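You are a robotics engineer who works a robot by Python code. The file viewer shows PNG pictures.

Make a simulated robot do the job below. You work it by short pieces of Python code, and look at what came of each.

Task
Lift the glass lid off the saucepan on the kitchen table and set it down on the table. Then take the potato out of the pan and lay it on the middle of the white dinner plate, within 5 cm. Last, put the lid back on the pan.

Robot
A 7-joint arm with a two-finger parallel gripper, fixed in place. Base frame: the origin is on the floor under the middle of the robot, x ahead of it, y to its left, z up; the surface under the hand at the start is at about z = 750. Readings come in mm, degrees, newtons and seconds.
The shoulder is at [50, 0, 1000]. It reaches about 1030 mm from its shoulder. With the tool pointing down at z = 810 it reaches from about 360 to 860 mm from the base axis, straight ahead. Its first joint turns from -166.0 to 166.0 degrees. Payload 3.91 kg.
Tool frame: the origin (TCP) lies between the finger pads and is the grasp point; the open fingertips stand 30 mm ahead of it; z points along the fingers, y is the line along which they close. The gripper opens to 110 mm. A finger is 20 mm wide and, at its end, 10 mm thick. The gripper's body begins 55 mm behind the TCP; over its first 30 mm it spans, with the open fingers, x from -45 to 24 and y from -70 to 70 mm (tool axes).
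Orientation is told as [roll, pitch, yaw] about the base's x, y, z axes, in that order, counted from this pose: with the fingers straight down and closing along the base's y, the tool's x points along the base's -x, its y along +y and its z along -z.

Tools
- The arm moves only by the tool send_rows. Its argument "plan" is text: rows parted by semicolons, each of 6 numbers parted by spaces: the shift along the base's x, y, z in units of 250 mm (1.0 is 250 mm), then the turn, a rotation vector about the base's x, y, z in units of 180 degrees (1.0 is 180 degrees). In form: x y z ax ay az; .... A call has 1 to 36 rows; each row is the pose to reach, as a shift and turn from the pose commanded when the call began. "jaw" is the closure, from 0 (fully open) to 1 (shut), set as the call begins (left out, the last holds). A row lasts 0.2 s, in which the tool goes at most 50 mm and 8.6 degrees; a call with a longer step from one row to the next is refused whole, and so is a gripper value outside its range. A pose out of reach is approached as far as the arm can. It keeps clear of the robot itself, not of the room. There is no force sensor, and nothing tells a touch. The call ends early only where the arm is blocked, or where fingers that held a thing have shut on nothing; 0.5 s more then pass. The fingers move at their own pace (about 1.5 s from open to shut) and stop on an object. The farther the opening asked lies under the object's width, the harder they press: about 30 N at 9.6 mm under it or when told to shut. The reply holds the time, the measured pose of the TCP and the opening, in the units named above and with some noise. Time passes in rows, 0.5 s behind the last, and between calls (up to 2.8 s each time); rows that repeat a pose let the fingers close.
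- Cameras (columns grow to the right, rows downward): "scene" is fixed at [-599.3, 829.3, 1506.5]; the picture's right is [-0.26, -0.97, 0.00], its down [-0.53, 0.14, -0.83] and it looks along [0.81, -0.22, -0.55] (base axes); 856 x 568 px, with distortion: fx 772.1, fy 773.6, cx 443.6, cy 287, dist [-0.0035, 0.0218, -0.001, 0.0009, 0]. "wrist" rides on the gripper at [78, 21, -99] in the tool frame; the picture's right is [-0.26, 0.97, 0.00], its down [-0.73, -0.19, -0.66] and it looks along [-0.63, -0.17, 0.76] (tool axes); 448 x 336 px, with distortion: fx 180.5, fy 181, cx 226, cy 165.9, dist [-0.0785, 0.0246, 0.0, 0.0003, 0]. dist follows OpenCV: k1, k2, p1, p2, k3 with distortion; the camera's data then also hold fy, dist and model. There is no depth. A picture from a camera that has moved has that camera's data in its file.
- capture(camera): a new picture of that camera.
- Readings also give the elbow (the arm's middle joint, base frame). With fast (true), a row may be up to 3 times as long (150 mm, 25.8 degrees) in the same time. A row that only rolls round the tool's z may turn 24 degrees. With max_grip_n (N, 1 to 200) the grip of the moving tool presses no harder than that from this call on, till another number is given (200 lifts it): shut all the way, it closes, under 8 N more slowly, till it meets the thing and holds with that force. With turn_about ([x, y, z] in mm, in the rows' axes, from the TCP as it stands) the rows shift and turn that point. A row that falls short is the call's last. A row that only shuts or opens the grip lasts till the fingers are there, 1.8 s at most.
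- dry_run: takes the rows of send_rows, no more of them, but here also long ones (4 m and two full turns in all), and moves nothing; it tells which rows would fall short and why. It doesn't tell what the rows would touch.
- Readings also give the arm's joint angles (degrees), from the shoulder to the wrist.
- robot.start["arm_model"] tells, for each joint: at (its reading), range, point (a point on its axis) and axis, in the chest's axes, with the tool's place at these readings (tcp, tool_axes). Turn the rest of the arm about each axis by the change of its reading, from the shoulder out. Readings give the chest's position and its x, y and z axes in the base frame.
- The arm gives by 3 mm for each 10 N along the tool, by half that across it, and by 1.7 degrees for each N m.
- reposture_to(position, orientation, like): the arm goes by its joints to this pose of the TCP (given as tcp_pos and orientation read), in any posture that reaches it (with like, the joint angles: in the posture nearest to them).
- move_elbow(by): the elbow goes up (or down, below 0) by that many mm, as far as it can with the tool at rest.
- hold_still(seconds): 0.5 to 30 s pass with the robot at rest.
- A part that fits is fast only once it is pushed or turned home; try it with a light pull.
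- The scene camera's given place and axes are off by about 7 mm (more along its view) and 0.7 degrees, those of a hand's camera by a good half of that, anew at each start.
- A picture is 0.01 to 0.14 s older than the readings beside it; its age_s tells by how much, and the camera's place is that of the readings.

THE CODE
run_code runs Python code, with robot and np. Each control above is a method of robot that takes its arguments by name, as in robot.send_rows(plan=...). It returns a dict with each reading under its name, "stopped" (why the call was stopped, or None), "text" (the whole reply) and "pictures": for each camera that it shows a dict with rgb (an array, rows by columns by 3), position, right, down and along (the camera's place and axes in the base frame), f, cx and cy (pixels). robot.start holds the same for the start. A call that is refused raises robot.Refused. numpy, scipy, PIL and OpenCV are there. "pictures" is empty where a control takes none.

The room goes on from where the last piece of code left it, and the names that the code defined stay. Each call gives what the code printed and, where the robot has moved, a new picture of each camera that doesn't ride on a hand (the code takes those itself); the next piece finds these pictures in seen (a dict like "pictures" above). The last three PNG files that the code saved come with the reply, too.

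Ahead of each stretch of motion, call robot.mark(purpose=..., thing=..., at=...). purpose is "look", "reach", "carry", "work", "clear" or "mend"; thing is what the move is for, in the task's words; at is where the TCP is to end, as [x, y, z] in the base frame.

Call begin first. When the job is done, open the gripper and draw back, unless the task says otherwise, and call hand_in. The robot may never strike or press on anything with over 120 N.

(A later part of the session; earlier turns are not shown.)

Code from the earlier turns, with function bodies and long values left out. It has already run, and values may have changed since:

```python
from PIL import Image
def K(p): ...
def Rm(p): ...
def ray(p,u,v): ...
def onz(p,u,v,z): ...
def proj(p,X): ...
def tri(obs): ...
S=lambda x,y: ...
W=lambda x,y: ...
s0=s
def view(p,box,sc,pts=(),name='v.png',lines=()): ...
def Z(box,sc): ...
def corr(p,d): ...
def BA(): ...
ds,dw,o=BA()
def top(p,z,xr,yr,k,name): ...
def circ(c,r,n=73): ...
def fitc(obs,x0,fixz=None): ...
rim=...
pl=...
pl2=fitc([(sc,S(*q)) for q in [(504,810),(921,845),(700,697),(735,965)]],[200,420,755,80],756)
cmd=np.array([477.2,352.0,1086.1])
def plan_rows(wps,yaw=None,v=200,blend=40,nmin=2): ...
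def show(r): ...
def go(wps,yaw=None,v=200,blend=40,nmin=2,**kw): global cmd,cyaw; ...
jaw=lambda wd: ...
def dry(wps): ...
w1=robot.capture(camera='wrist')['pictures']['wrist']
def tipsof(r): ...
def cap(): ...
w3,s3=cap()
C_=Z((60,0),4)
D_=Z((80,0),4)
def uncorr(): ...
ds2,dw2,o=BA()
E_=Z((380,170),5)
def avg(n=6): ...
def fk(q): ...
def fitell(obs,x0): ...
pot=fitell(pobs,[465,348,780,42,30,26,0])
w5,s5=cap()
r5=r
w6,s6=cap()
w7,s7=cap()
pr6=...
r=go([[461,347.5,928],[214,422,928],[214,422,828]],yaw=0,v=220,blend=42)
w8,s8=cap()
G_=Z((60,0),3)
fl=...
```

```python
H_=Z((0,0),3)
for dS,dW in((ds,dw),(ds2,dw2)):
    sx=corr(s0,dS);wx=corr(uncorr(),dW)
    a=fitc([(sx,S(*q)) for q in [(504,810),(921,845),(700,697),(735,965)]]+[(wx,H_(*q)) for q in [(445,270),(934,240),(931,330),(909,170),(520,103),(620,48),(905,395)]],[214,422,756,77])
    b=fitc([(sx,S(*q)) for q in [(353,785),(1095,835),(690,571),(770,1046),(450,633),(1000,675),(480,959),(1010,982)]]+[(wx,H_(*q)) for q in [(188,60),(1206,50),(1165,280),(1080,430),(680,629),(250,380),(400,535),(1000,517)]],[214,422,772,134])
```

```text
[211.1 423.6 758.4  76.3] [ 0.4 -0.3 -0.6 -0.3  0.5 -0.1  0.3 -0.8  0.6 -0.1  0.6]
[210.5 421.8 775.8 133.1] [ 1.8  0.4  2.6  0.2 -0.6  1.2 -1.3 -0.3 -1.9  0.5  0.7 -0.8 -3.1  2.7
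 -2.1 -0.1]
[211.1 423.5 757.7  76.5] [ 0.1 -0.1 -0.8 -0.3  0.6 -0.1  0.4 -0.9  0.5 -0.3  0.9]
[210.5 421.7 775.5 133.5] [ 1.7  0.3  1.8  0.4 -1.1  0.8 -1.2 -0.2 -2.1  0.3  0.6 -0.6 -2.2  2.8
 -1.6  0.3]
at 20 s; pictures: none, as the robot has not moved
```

```python
robot.mark(purpose='carry',thing='potato',at=[212,423,801])
r=go([[212,423,801]],v=55);r9=r
w9,s9=cap()
view(w9,(0,0,448,280),3,[],'a.png')
view(s9,(500,300,650,440),7,[],'b.png')
```

```text
{'time': 21.5, 'tcp_pos': [213.5, 421.9, 800.8], 'orientation': [-0.1, 0.0, 0.1], 'width': 65.1, 'joint angles': [-64.0, 29.4, 5.6, 124.4, -6.0, 26.5, 74.2], 'stopped': None}
at 22 s; pictures: scene, a.png, b.png
```

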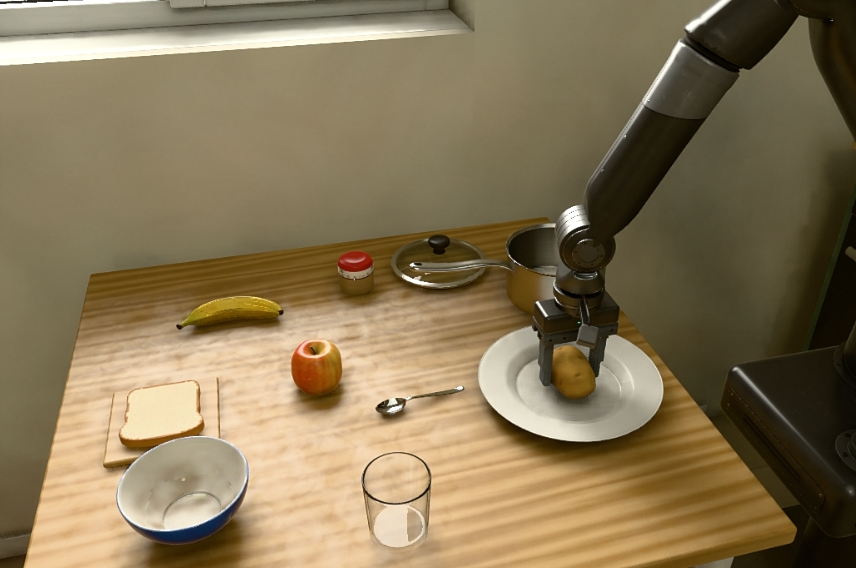

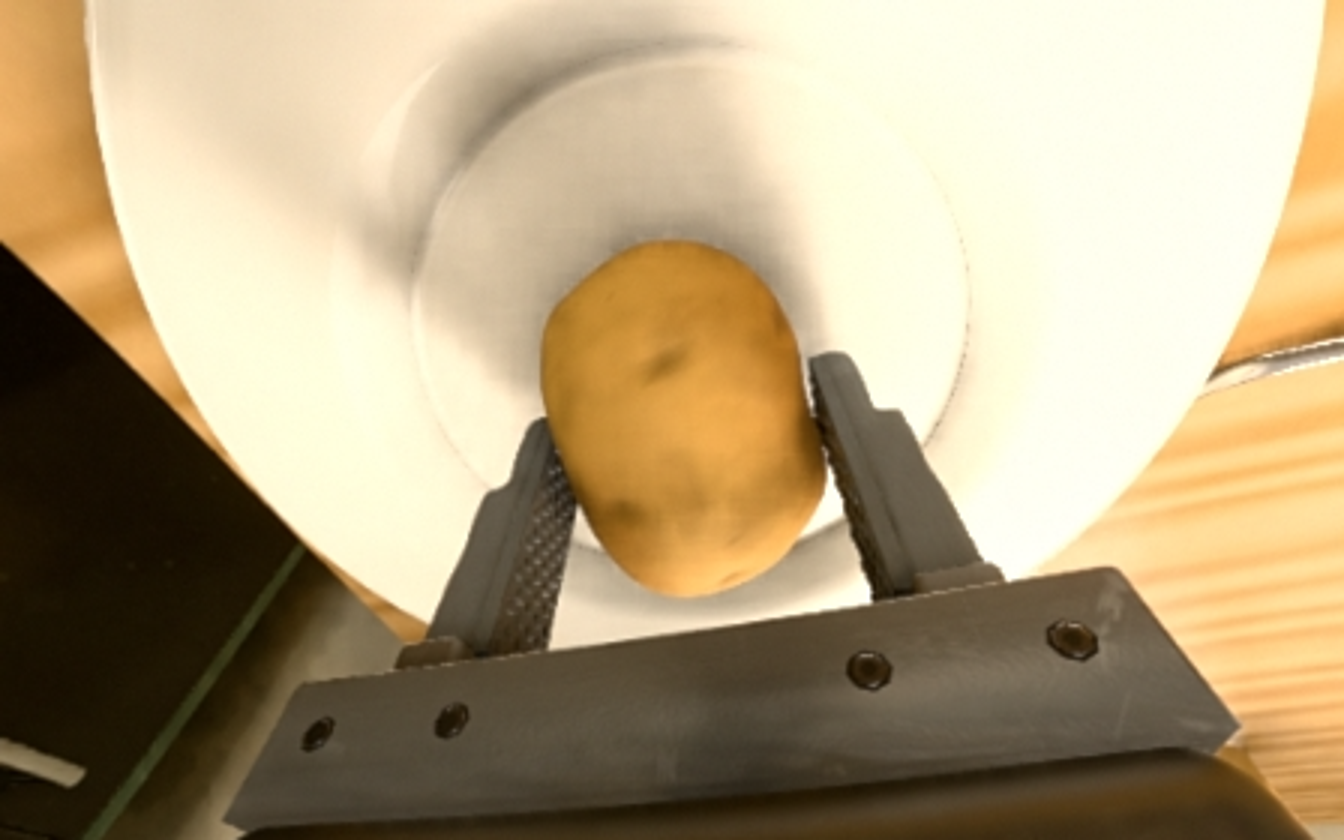

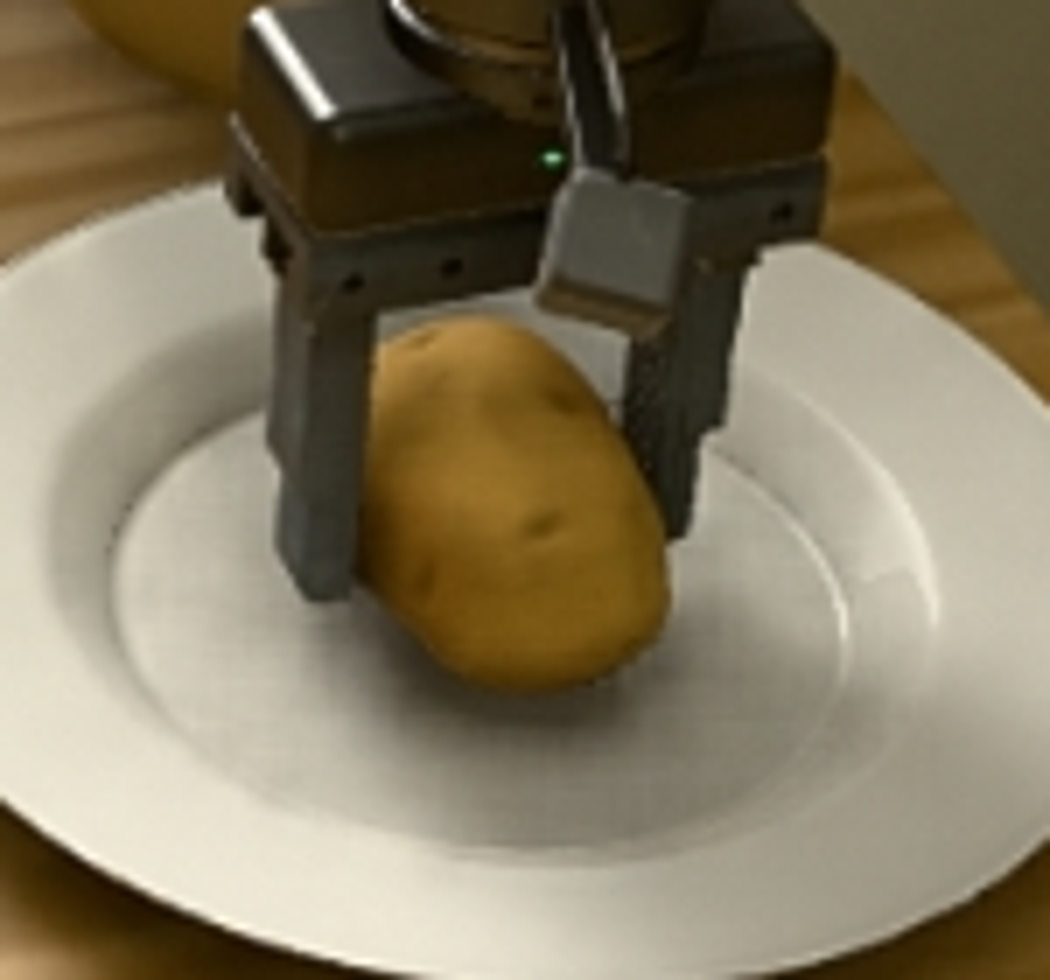

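```python
robot.mark(purpose='clear',thing='potato',at=[212,423,801])
r=robot.send_rows(plan='0 0 0 0 0 0',jaw=jaw(88));show(r)
w10,s10=cap()
def blob(p):
    a=p['rgb'].astype(float);m=((a[...,2]/(a[...,0]+1))<.5)&(a[...,0]>60);m[:60]=0;m[205:]=0;m[:,:160]=0;m[:,295:]=0
    yy,xx=np.nonzero(m);return np.array([xx.mean(),yy.mean()])
sh=blob(w10)-blob(w9);print('shift px',sh)
view(w10,(0,0,448,280),2,[],'c.png')
if np.abs(sh).max()<6:
    robot.mark(purpose='reach',thing='glass lid',at=[602.5,520,819])
    r=go([[212,423,922],[602.5,520,922],[602.5,520,819]],v=235,blend=48);r11=r
    w11,s11=cap()
    view(w11,(120,0,340,200),5,[],'a.png')
    view(s11,(380,190,680,450),4,[],'b.png')
```

```text
{'time': 22.5, 'tcp_pos': [213.6, 422.0, 800.6], 'orientation': [0.0, 0.0, 0.1], 'width': 88.0, 'joint angles': [-64.0, 29.4, 5.6, 124.4, -6.0, 26.5, 74.2], 'stopped': None}
shift px [ 0.8 -2.2]
{'time': 26.7, 'tcp_pos': [604.0, 519.8, 817.7], 'orientation': [-0.1, 0.0, 0.1], 'width': 88.0, 'joint angles': [-41.7, 60.6, 3.2, 56.6, -3.1, 62.9, 44.7], 'stopped': None}
at 27 s; pictures: scene, c.png, a.png, b.png
```

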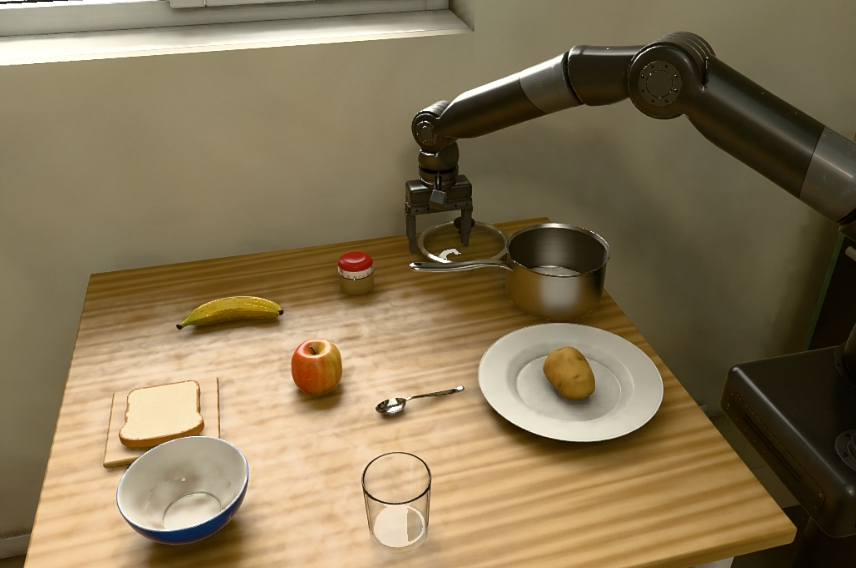

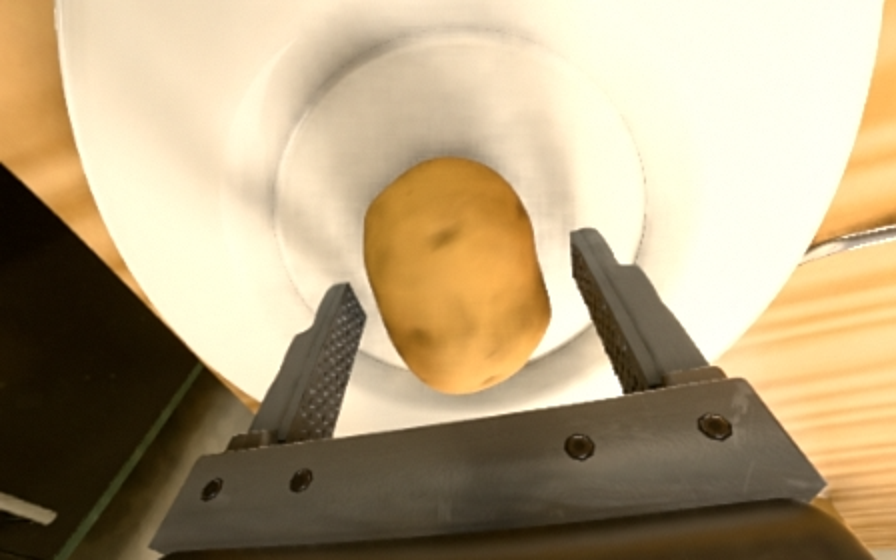

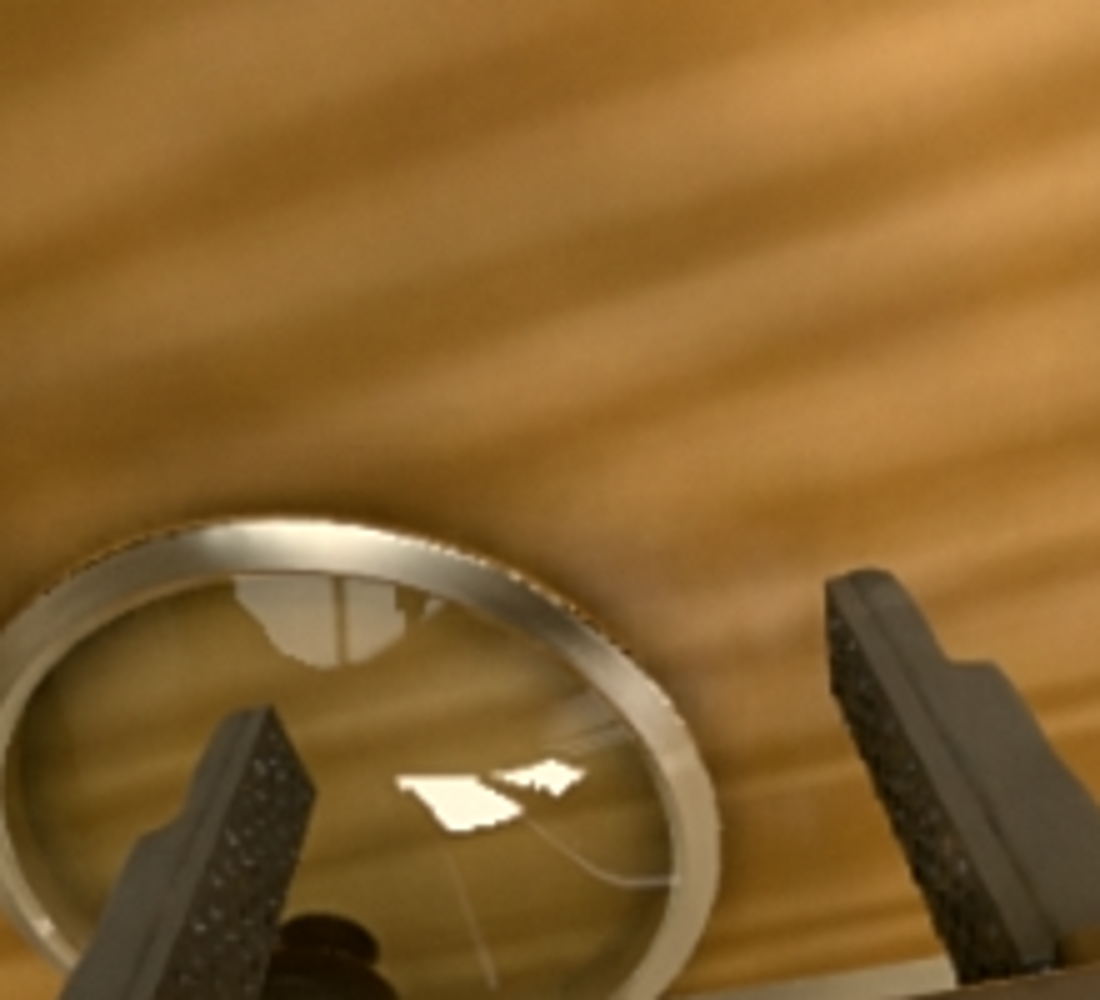

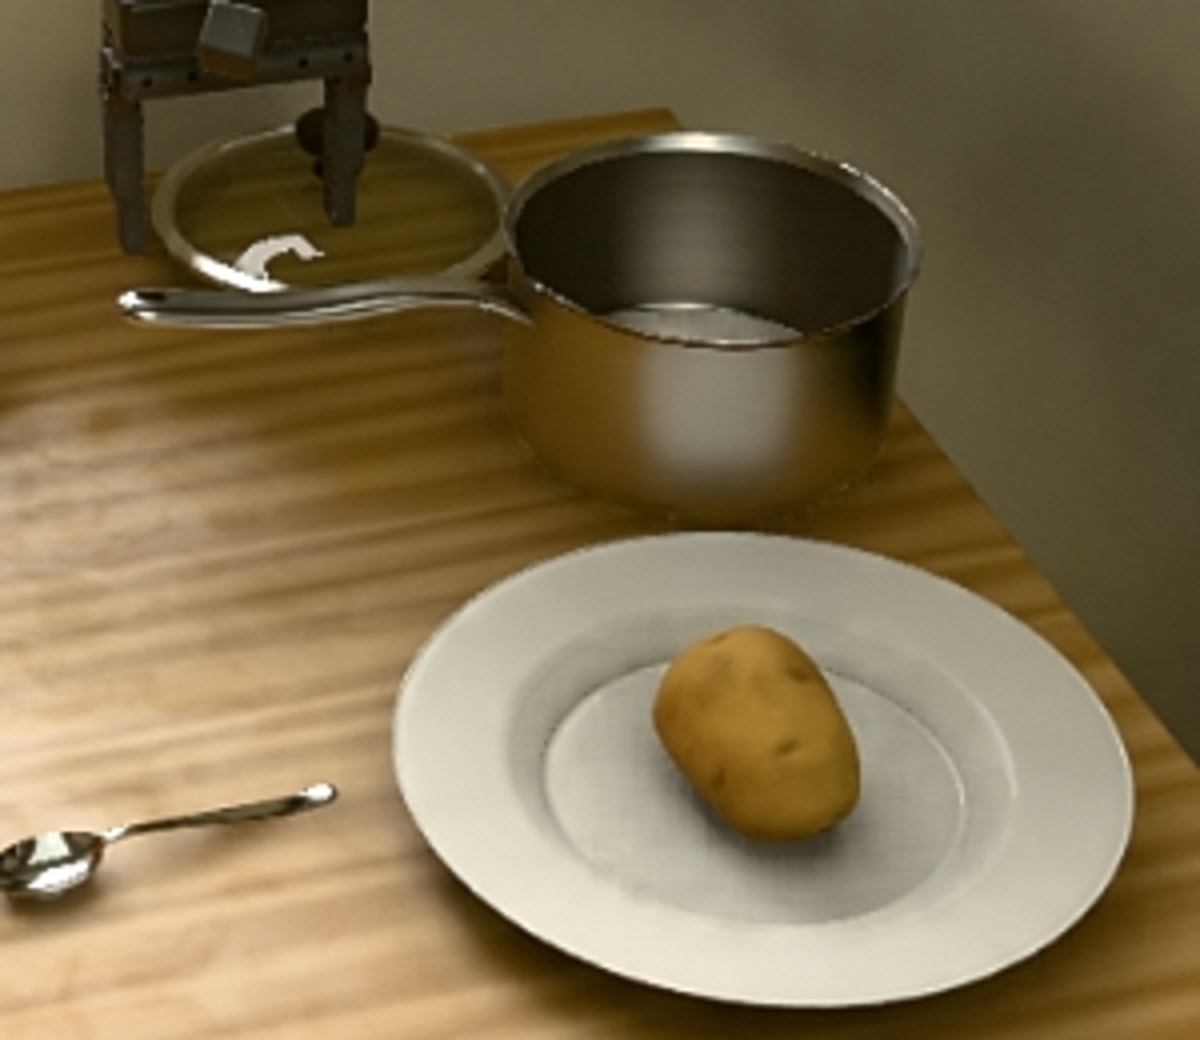

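```python
w12,s12=cap()
view(w12,(0,0,448,336),3,[],'a.png')
view(s12,(390,195,530,295),9,[],'b.png')
ims=[Image.fromarray(p['rgb']).crop((320,190,620,320)).resize((750,325),Image.BICUBIC) for p in (s9,s10,s11,s12)]
im=Image.new('RGB',(1500,650))
for i,q in enumerate(ims): im.paste(q,(750*(i%2),325*(i//2)))
im.save('c.png')
```

```text
at 27 s; pictures: a.png, b.png, c.png
```

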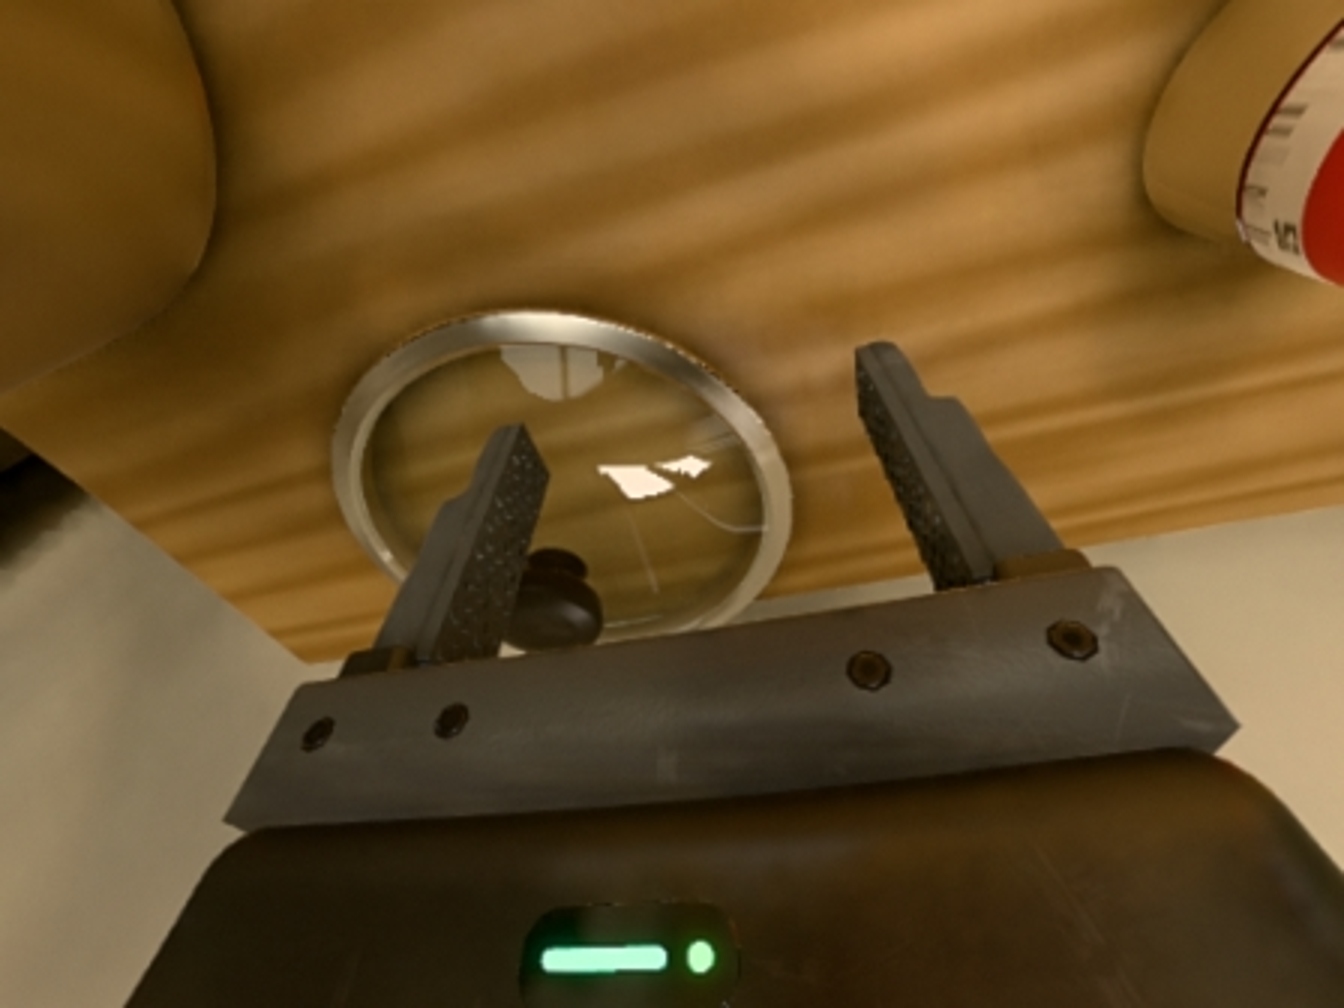

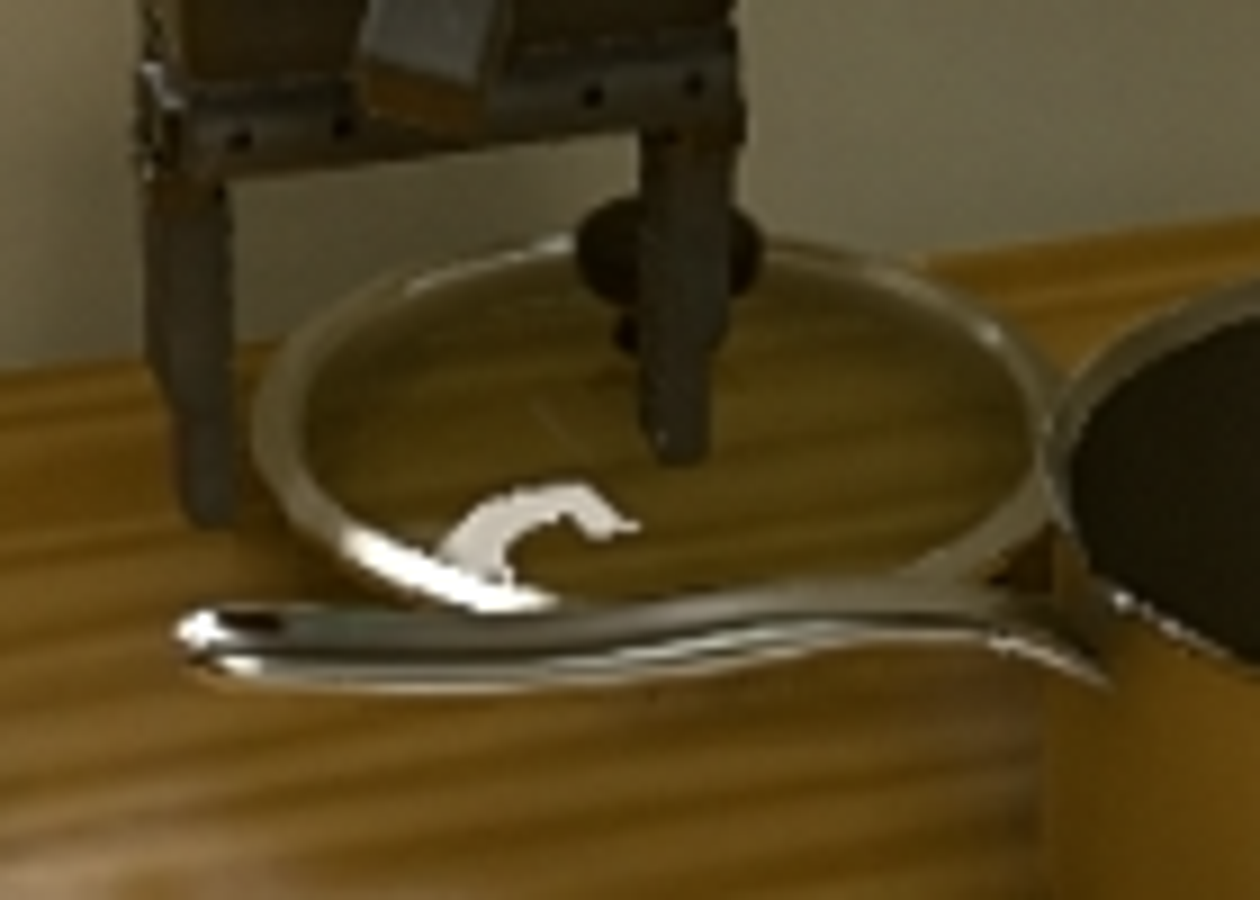

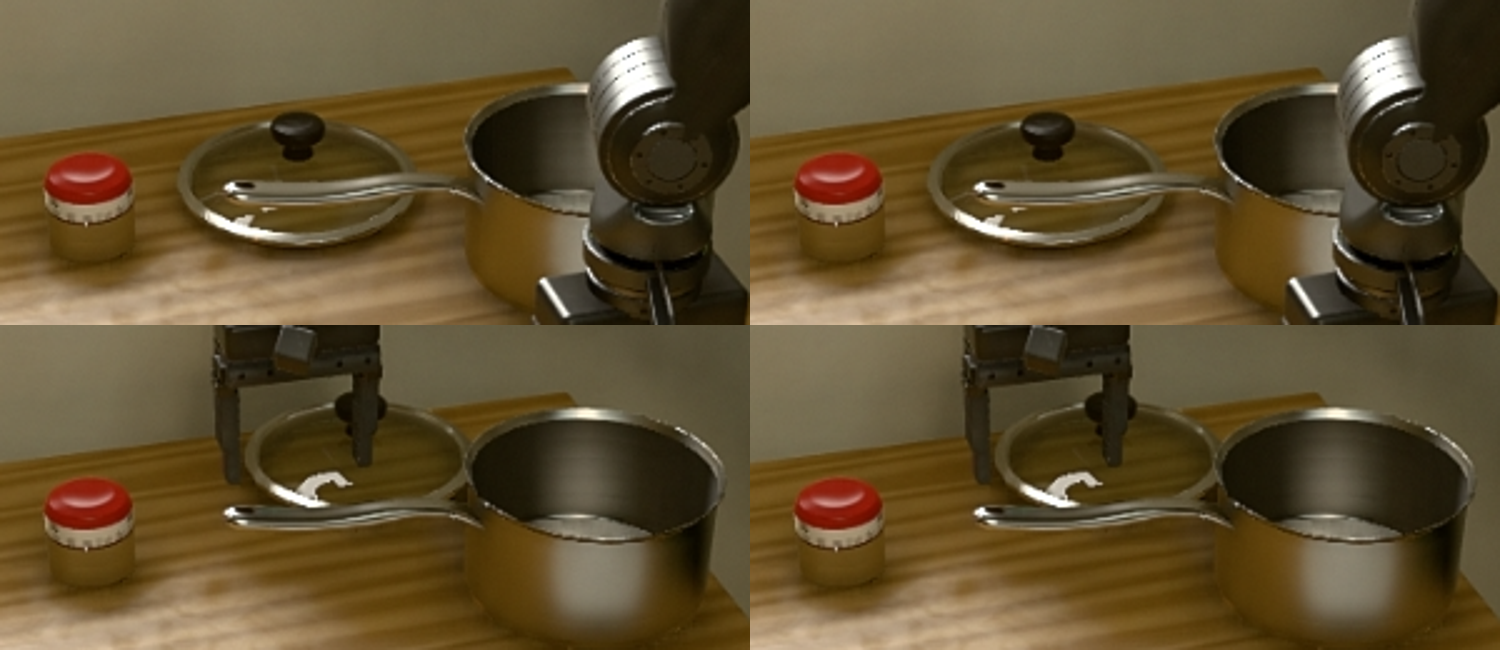

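```python
I_=Z((390,195),9);J_=Z((120,0),5)
l0=fitc([(w5,J_(*q)) for q in [(52,470),(1047,440),(560,932),(200,120),(330,28),(900,108),(790,25),(140,725),(1010,650),(350,890),(800,870)]],[603,520,758,90],757)
l1=fitc([(w12,H_(*q)) for q in [(331,460),(793,500),(530,309),(400,345),(700,362),(370,555),(750,607),(680,632)]]+[(s12,I_(*q)) for q in [(250,425),(380,285),(930,272),(380,577),(1020,545)]],[680,455,758,90])
l1b=fitc([(w12,H_(*q)) for q in [(331,460),(793,500),(530,309),(400,345),(700,362),(370,555),(750,607),(680,632)]],[680,455,758,90],757)
print(tri([(w12,*H_(550,613)),(s12,*I_(670,248))]))
print('wall',[onz(corr(w1,dw),*D_(*q),0) for q in [(270,512),(150,535)]])
dry([[602.5,520,862],[l1[0],l1[1],862],[l1[0],l1[1],819],[l1[0],l1[1],965],[460,347,965]])
```

```text
[602.3 518.9 757.   90.1] [ 1.  -0.7 -0.4 -0.  -0.3 -0.5 -0.   0.2  0.9 -1.   0.6  0. ]
[654.3 456.4 762.2  87.3] [-0.8  0.5  0.2 -0.8 -0.1 -2.2  1.8 -7.8  2.1  1.9  5.  -0.5  0.7]
[656.6 455.2 757.   88.6] [ 0.9  1.  -0.6 -0.8 -0.9  1.   4.2 -4.8  0. ]
(array([653.8, 457.6, 804.2]), [array([-1.4,  1.7]), array([-0.7,  0.9])])
wall [array([ 806.8, -284.3,    0. ]), array([ 789.7, -509.6,    0. ])]
every row is in reach
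at 27 s; pictures: scene
```

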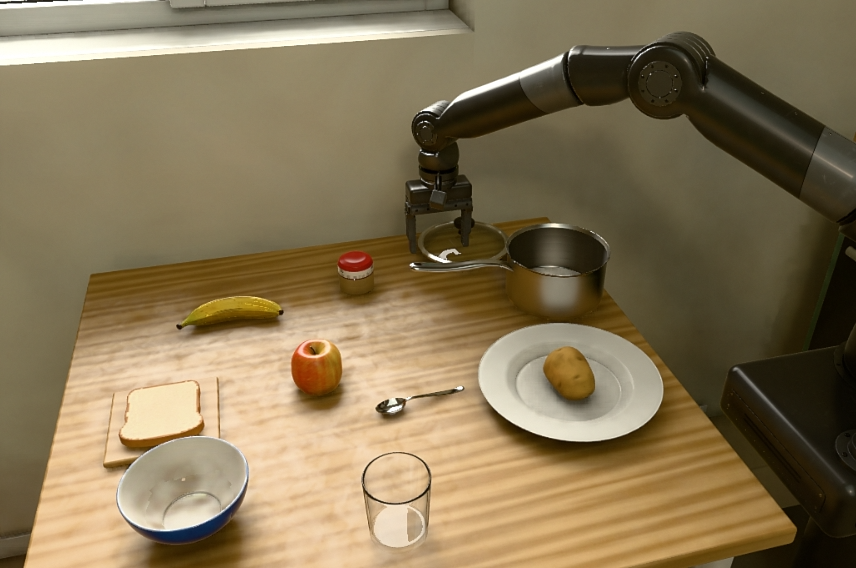

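```python
robot.mark(purpose='mend',thing='glass lid',at=[656,456,819])
r=go([[602.5,520,866],[656,456,866],[656,456,850]],v=150,blend=22,jaw=jaw(74),max_grip_n=200);r13=r
w13,s13=cap()
view(w13,(120,0,340,200),5,[],'a.png',[circ([656,456,757],90),circ([656,456,803],20.2)])
view(s13,(390,175,530,295),8,[],'b.png')
```

```text
{'time': 28.5, 'tcp_pos': [657.3, 457.4, 848.9], 'orientation': [-0.1, 0.0, 0.1], 'width': 74.0, 'joint angles': [-35.5, 58.7, 3.1, 55.9, -2.9, 65.6, 38.2], 'stopped': None}
at 29 s; pictures: scene, a.png, b.png
```

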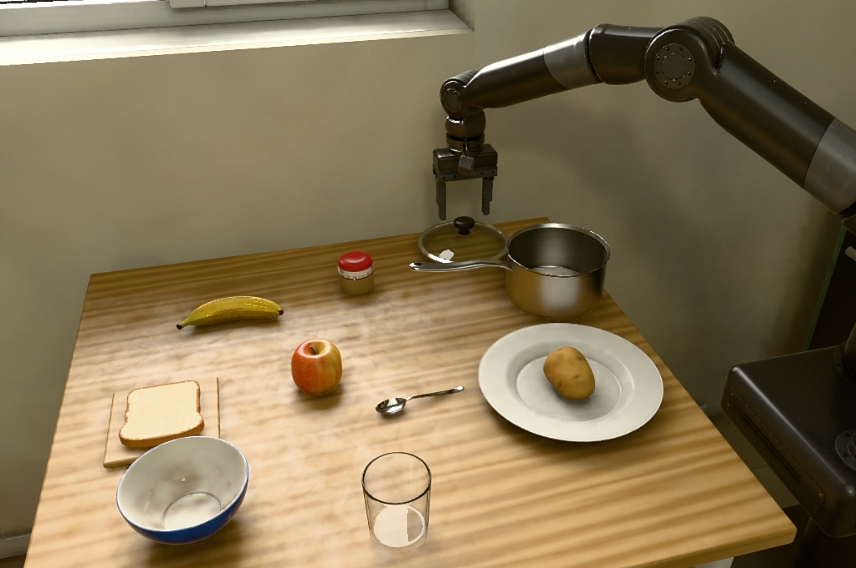

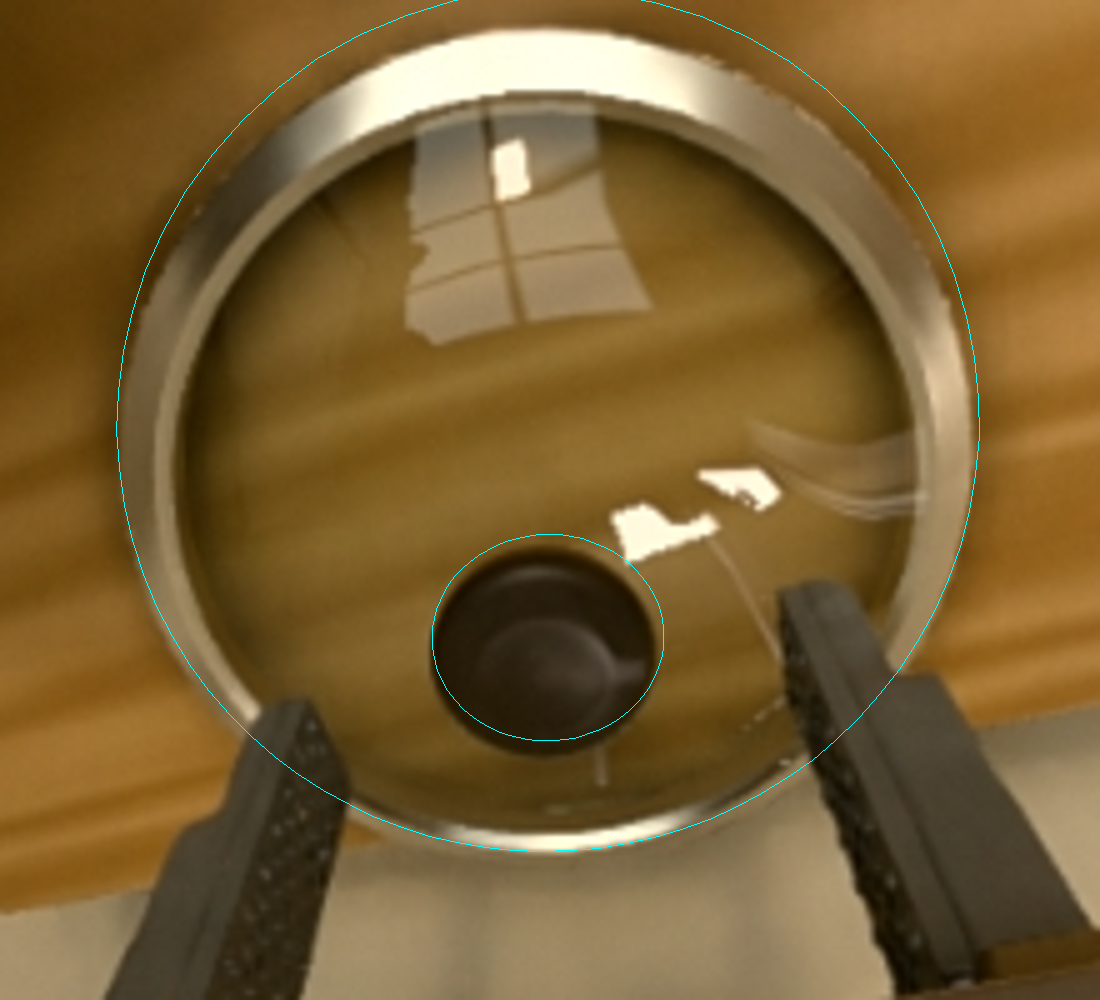

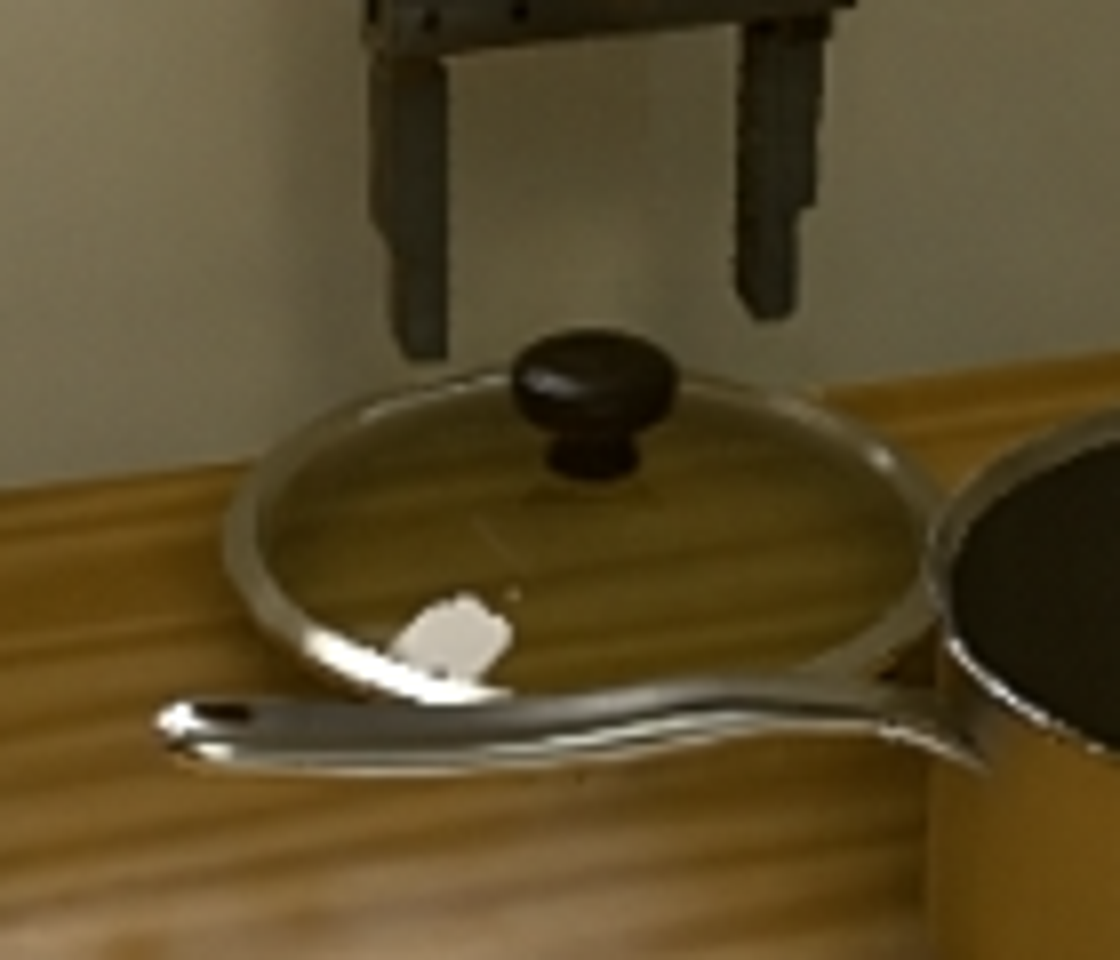

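```python
l2=fitc([(w13,J_(*q)) for q in [(118,450),(973,440),(540,28),(550,854),(200,205),(350,75),(740,72),(890,200),(180,670),(925,630),(400,822),(740,795)]],[656,456,758,90],757)
k2=fitc([(w13,J_(*q)) for q in [(430,650),(657,650),(543,757),(470,570),(620,572)]],[656,456,803,20],803)
k0=fitc([(w5,J_(*q)) for q in [(409,730),(682,730),(545,845),(455,640),(635,640)]],[603,520,803,20],803)
tgt=np.array(r5['tcp_pos'][:2])+(l2[:2]-l0[:2]+k2[:2]-k0[:2])/2;print(tgt)
assert np.linalg.norm(tgt-[659,455])<6
robot.mark(purpose='reach',thing='glass lid',at=[*tgt,819])
r=go([[*tgt,819.3]],v=90)
w14,s14=cap()
def dark(p):
    a=p['rgb'].astype(float)[118:172,198:262].sum(2);m=a<np.percentile(a,45);yy,xx=np.nonzero(m);return np.array([xx.mean(),yy.mean()])
print(dark(w14),dark(w5))
if np.abs(dark(w14)-dark(w5)).max()<4:
    r=robot.send_rows(plan='0 0 0 0 0 0',jaw=1);show(r);r15=r
w15,s15=cap()
view(w15,(120,0,340,200),6,[],'a.png')
```

```text
[657.7 454.5 757.   88.5] [ 0.9  1.8 -1.1  0.4 -0.6 -0.9 -0.6 -0.1  3.   2.2 -2.3 -2.7  0. ]
[658.6 454.5 803.   20.6] [-0.6 -0.6  0.4  0.4  0.3  0. ]
[600.4 517.6 803.   20.4] [-0.4 -0.3  0.3  0.3  0.1  0. ]
[659.4 455.9]
{'time': 29.6, 'tcp_pos': [660.2, 453.7, 820.0], 'orientation': [-0.1, 0.0, 0.1], 'width': 74.0, 'joint angles': [-35.2, 60.7, 3.0, 56.2, -3.0, 63.3, 38.0], 'stopped': None}
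[31.3 27.8] [28.  25.7]
{'time': 30.7, 'tcp_pos': [660.5, 454.0, 819.8], 'orientation': [-0.1, 0.0, 0.1], 'width': 40.1, 'joint angles': [-35.2, 60.8, 3.0, 56.0, -3.0, 63.3, 38.0], 'stopped': None}
at 31 s; pictures: scene, a.png
```

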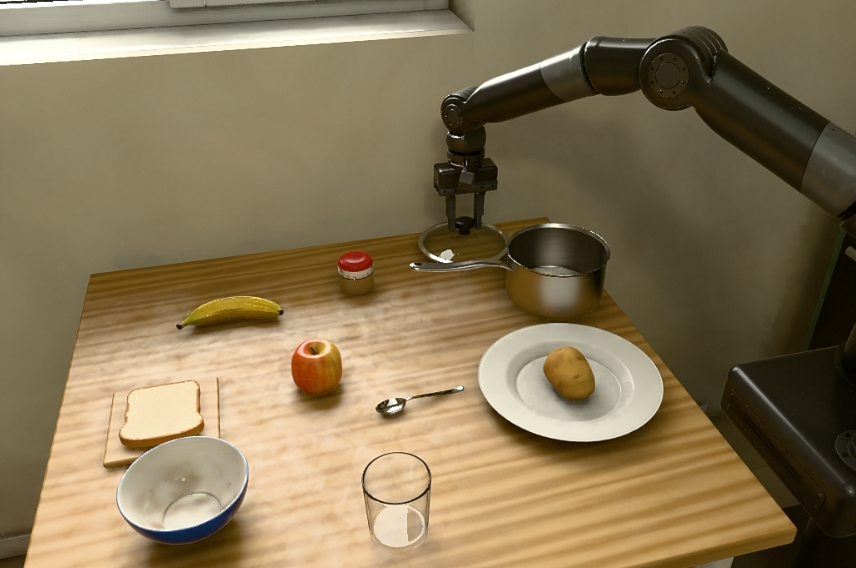

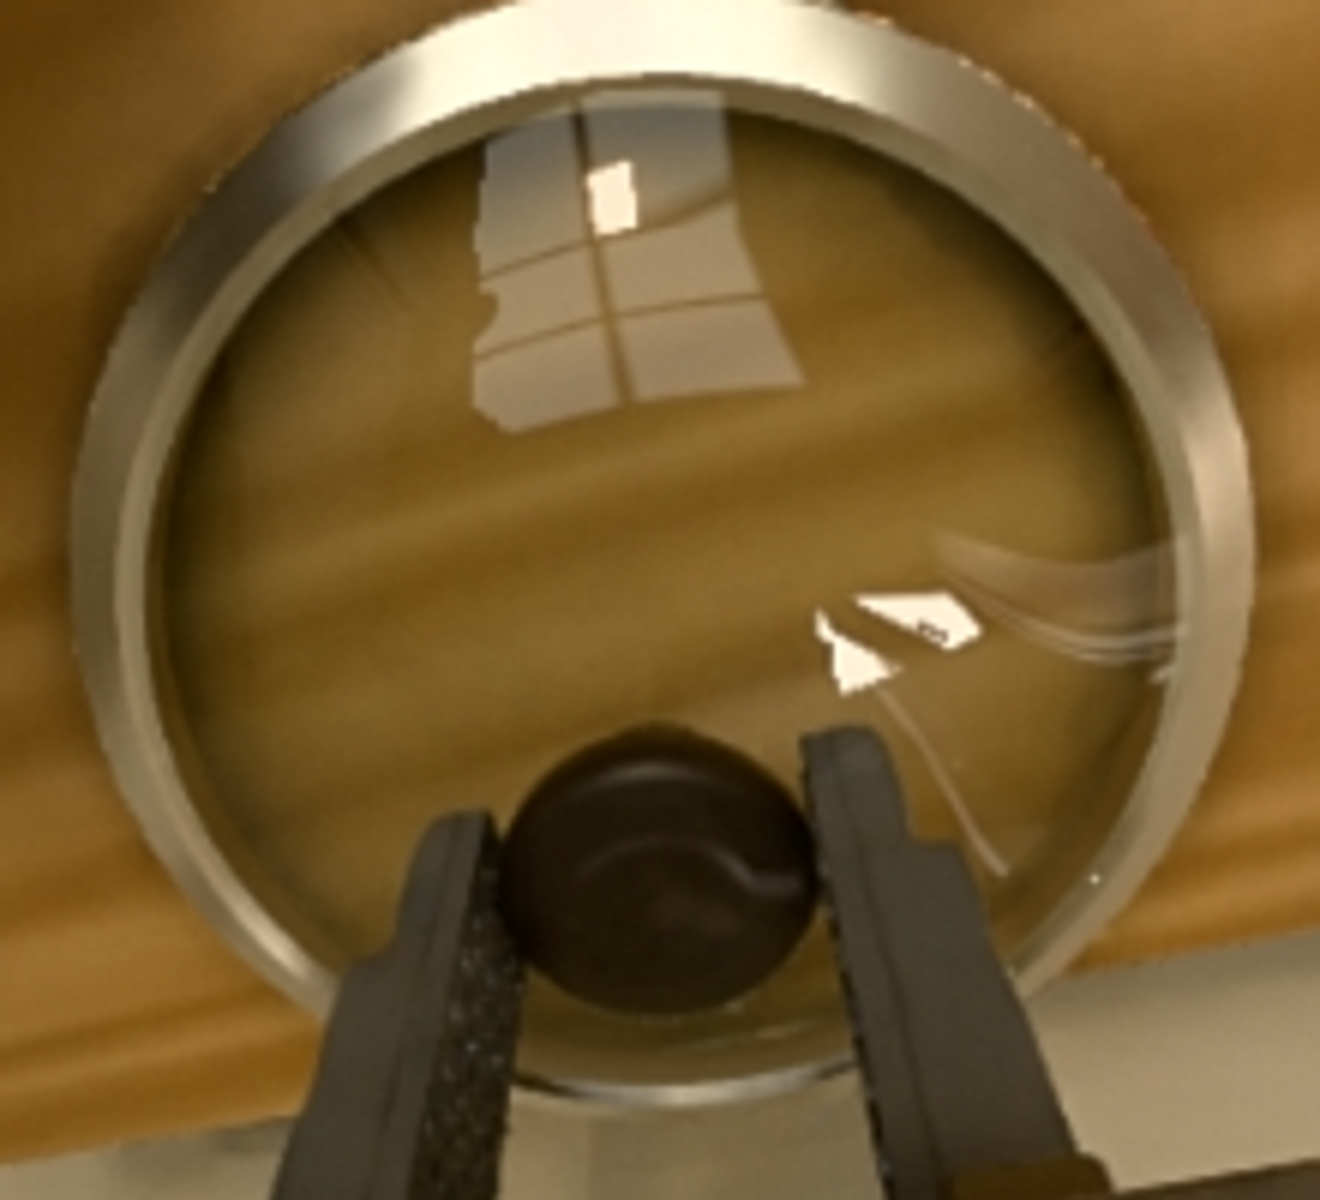

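```python
robot.mark(purpose='carry',thing='glass lid',at=[460.5,347,904])
r=go([[cmd[0],cmd[1],962],[460.5,347,962],[460.5,347,924]],v=190,blend=38);r16=r
w16,s16=cap()
view(w16,(60,0,400,260),4,[],'a.png',[circ(fl,fl[3])])
view(s16,(490,160,630,320),7,[],'b.png',[circ(pr6,pr6[3])])
```

```text
{'time': 34.3, 'tcp_pos': [462.1, 348.9, 923.6], 'orientation': [-0.1, 0.0, 0.1], 'width': 40.1, 'joint angles': [-37.3, 25.1, 3.9, 106.5, -2.2, 48.6, 42.2], 'stopped': None}
at 34 s; pictures: scene, a.png, b.png
```

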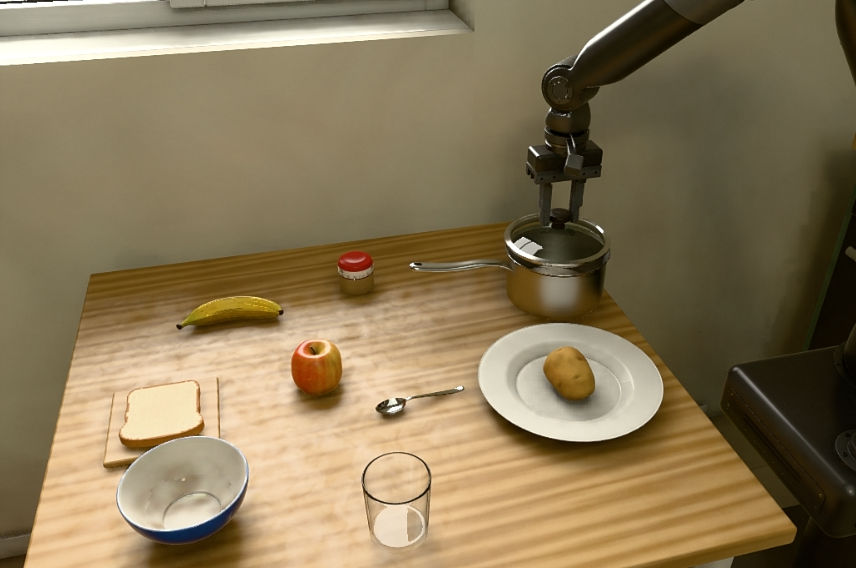

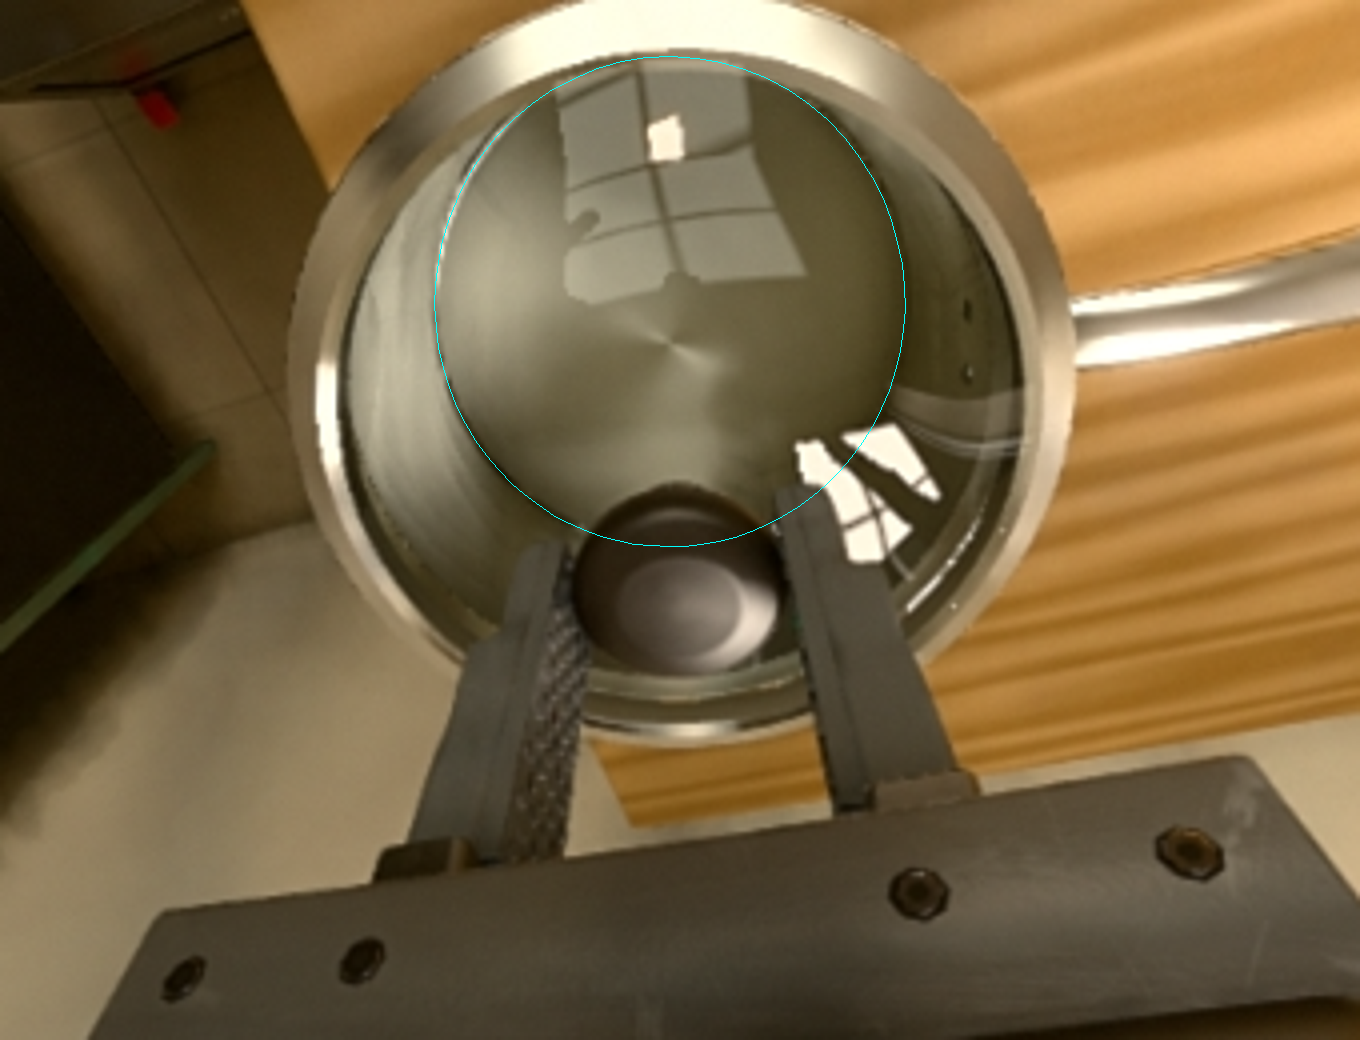

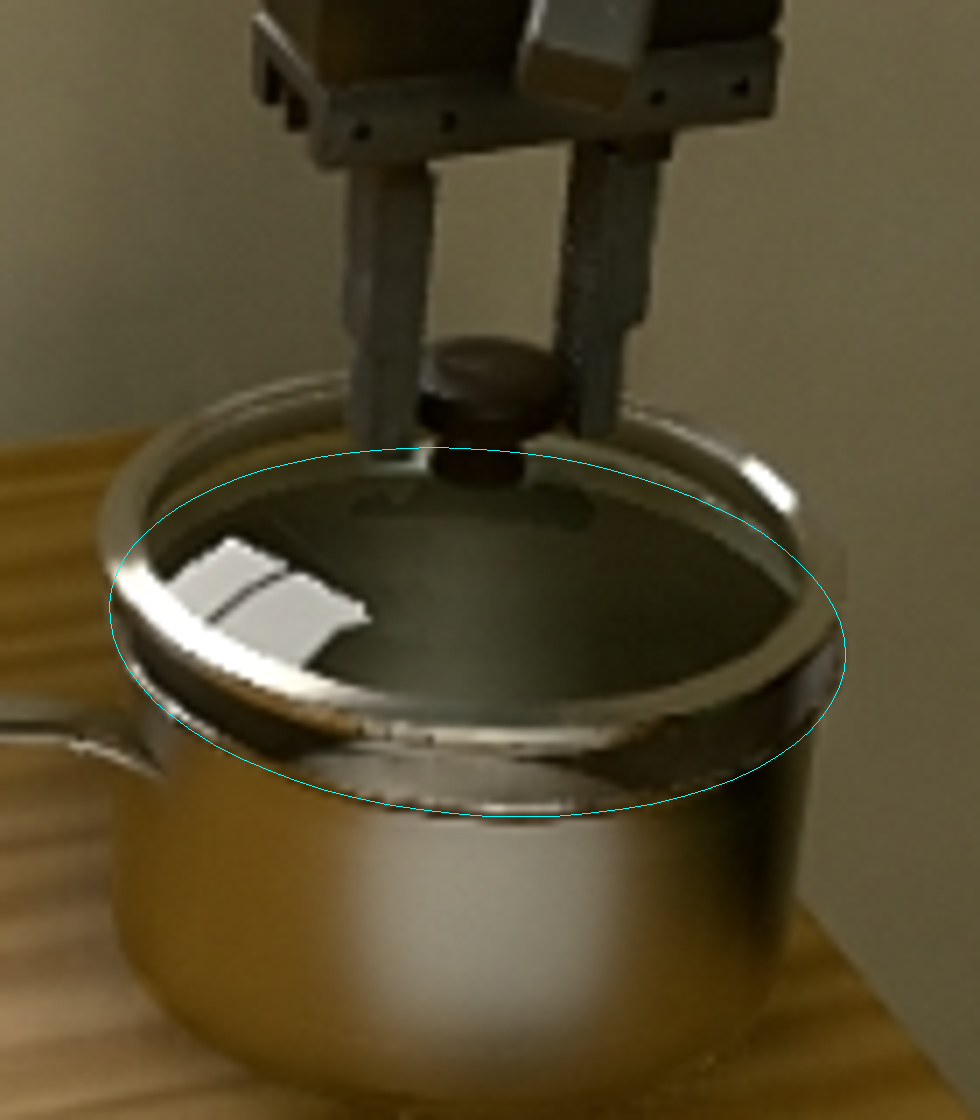

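```python
robot.mark(purpose='carry',thing='glass lid',at=[460,346.5,903.5])
r=go([[459.8,346.3,903.5]],v=45);r17=r
w17,s17=cap()
view(w17,(60,0,400,260),4,[],'a.png')
view(s17,(490,160,630,320),7,[],'b.png',[circ(rim,rim[3])])
```

```text
{'time': 35.4, 'tcp_pos': [460.3, 346.1, 906.8], 'orientation': [-0.1, 0.0, 0.1], 'width': 40.1, 'joint angles': [-37.1, 26.2, 3.8, 107.6, -2.3, 46.3, 42.0], 'stopped': None}
at 35 s; pictures: scene, a.png, b.png
```

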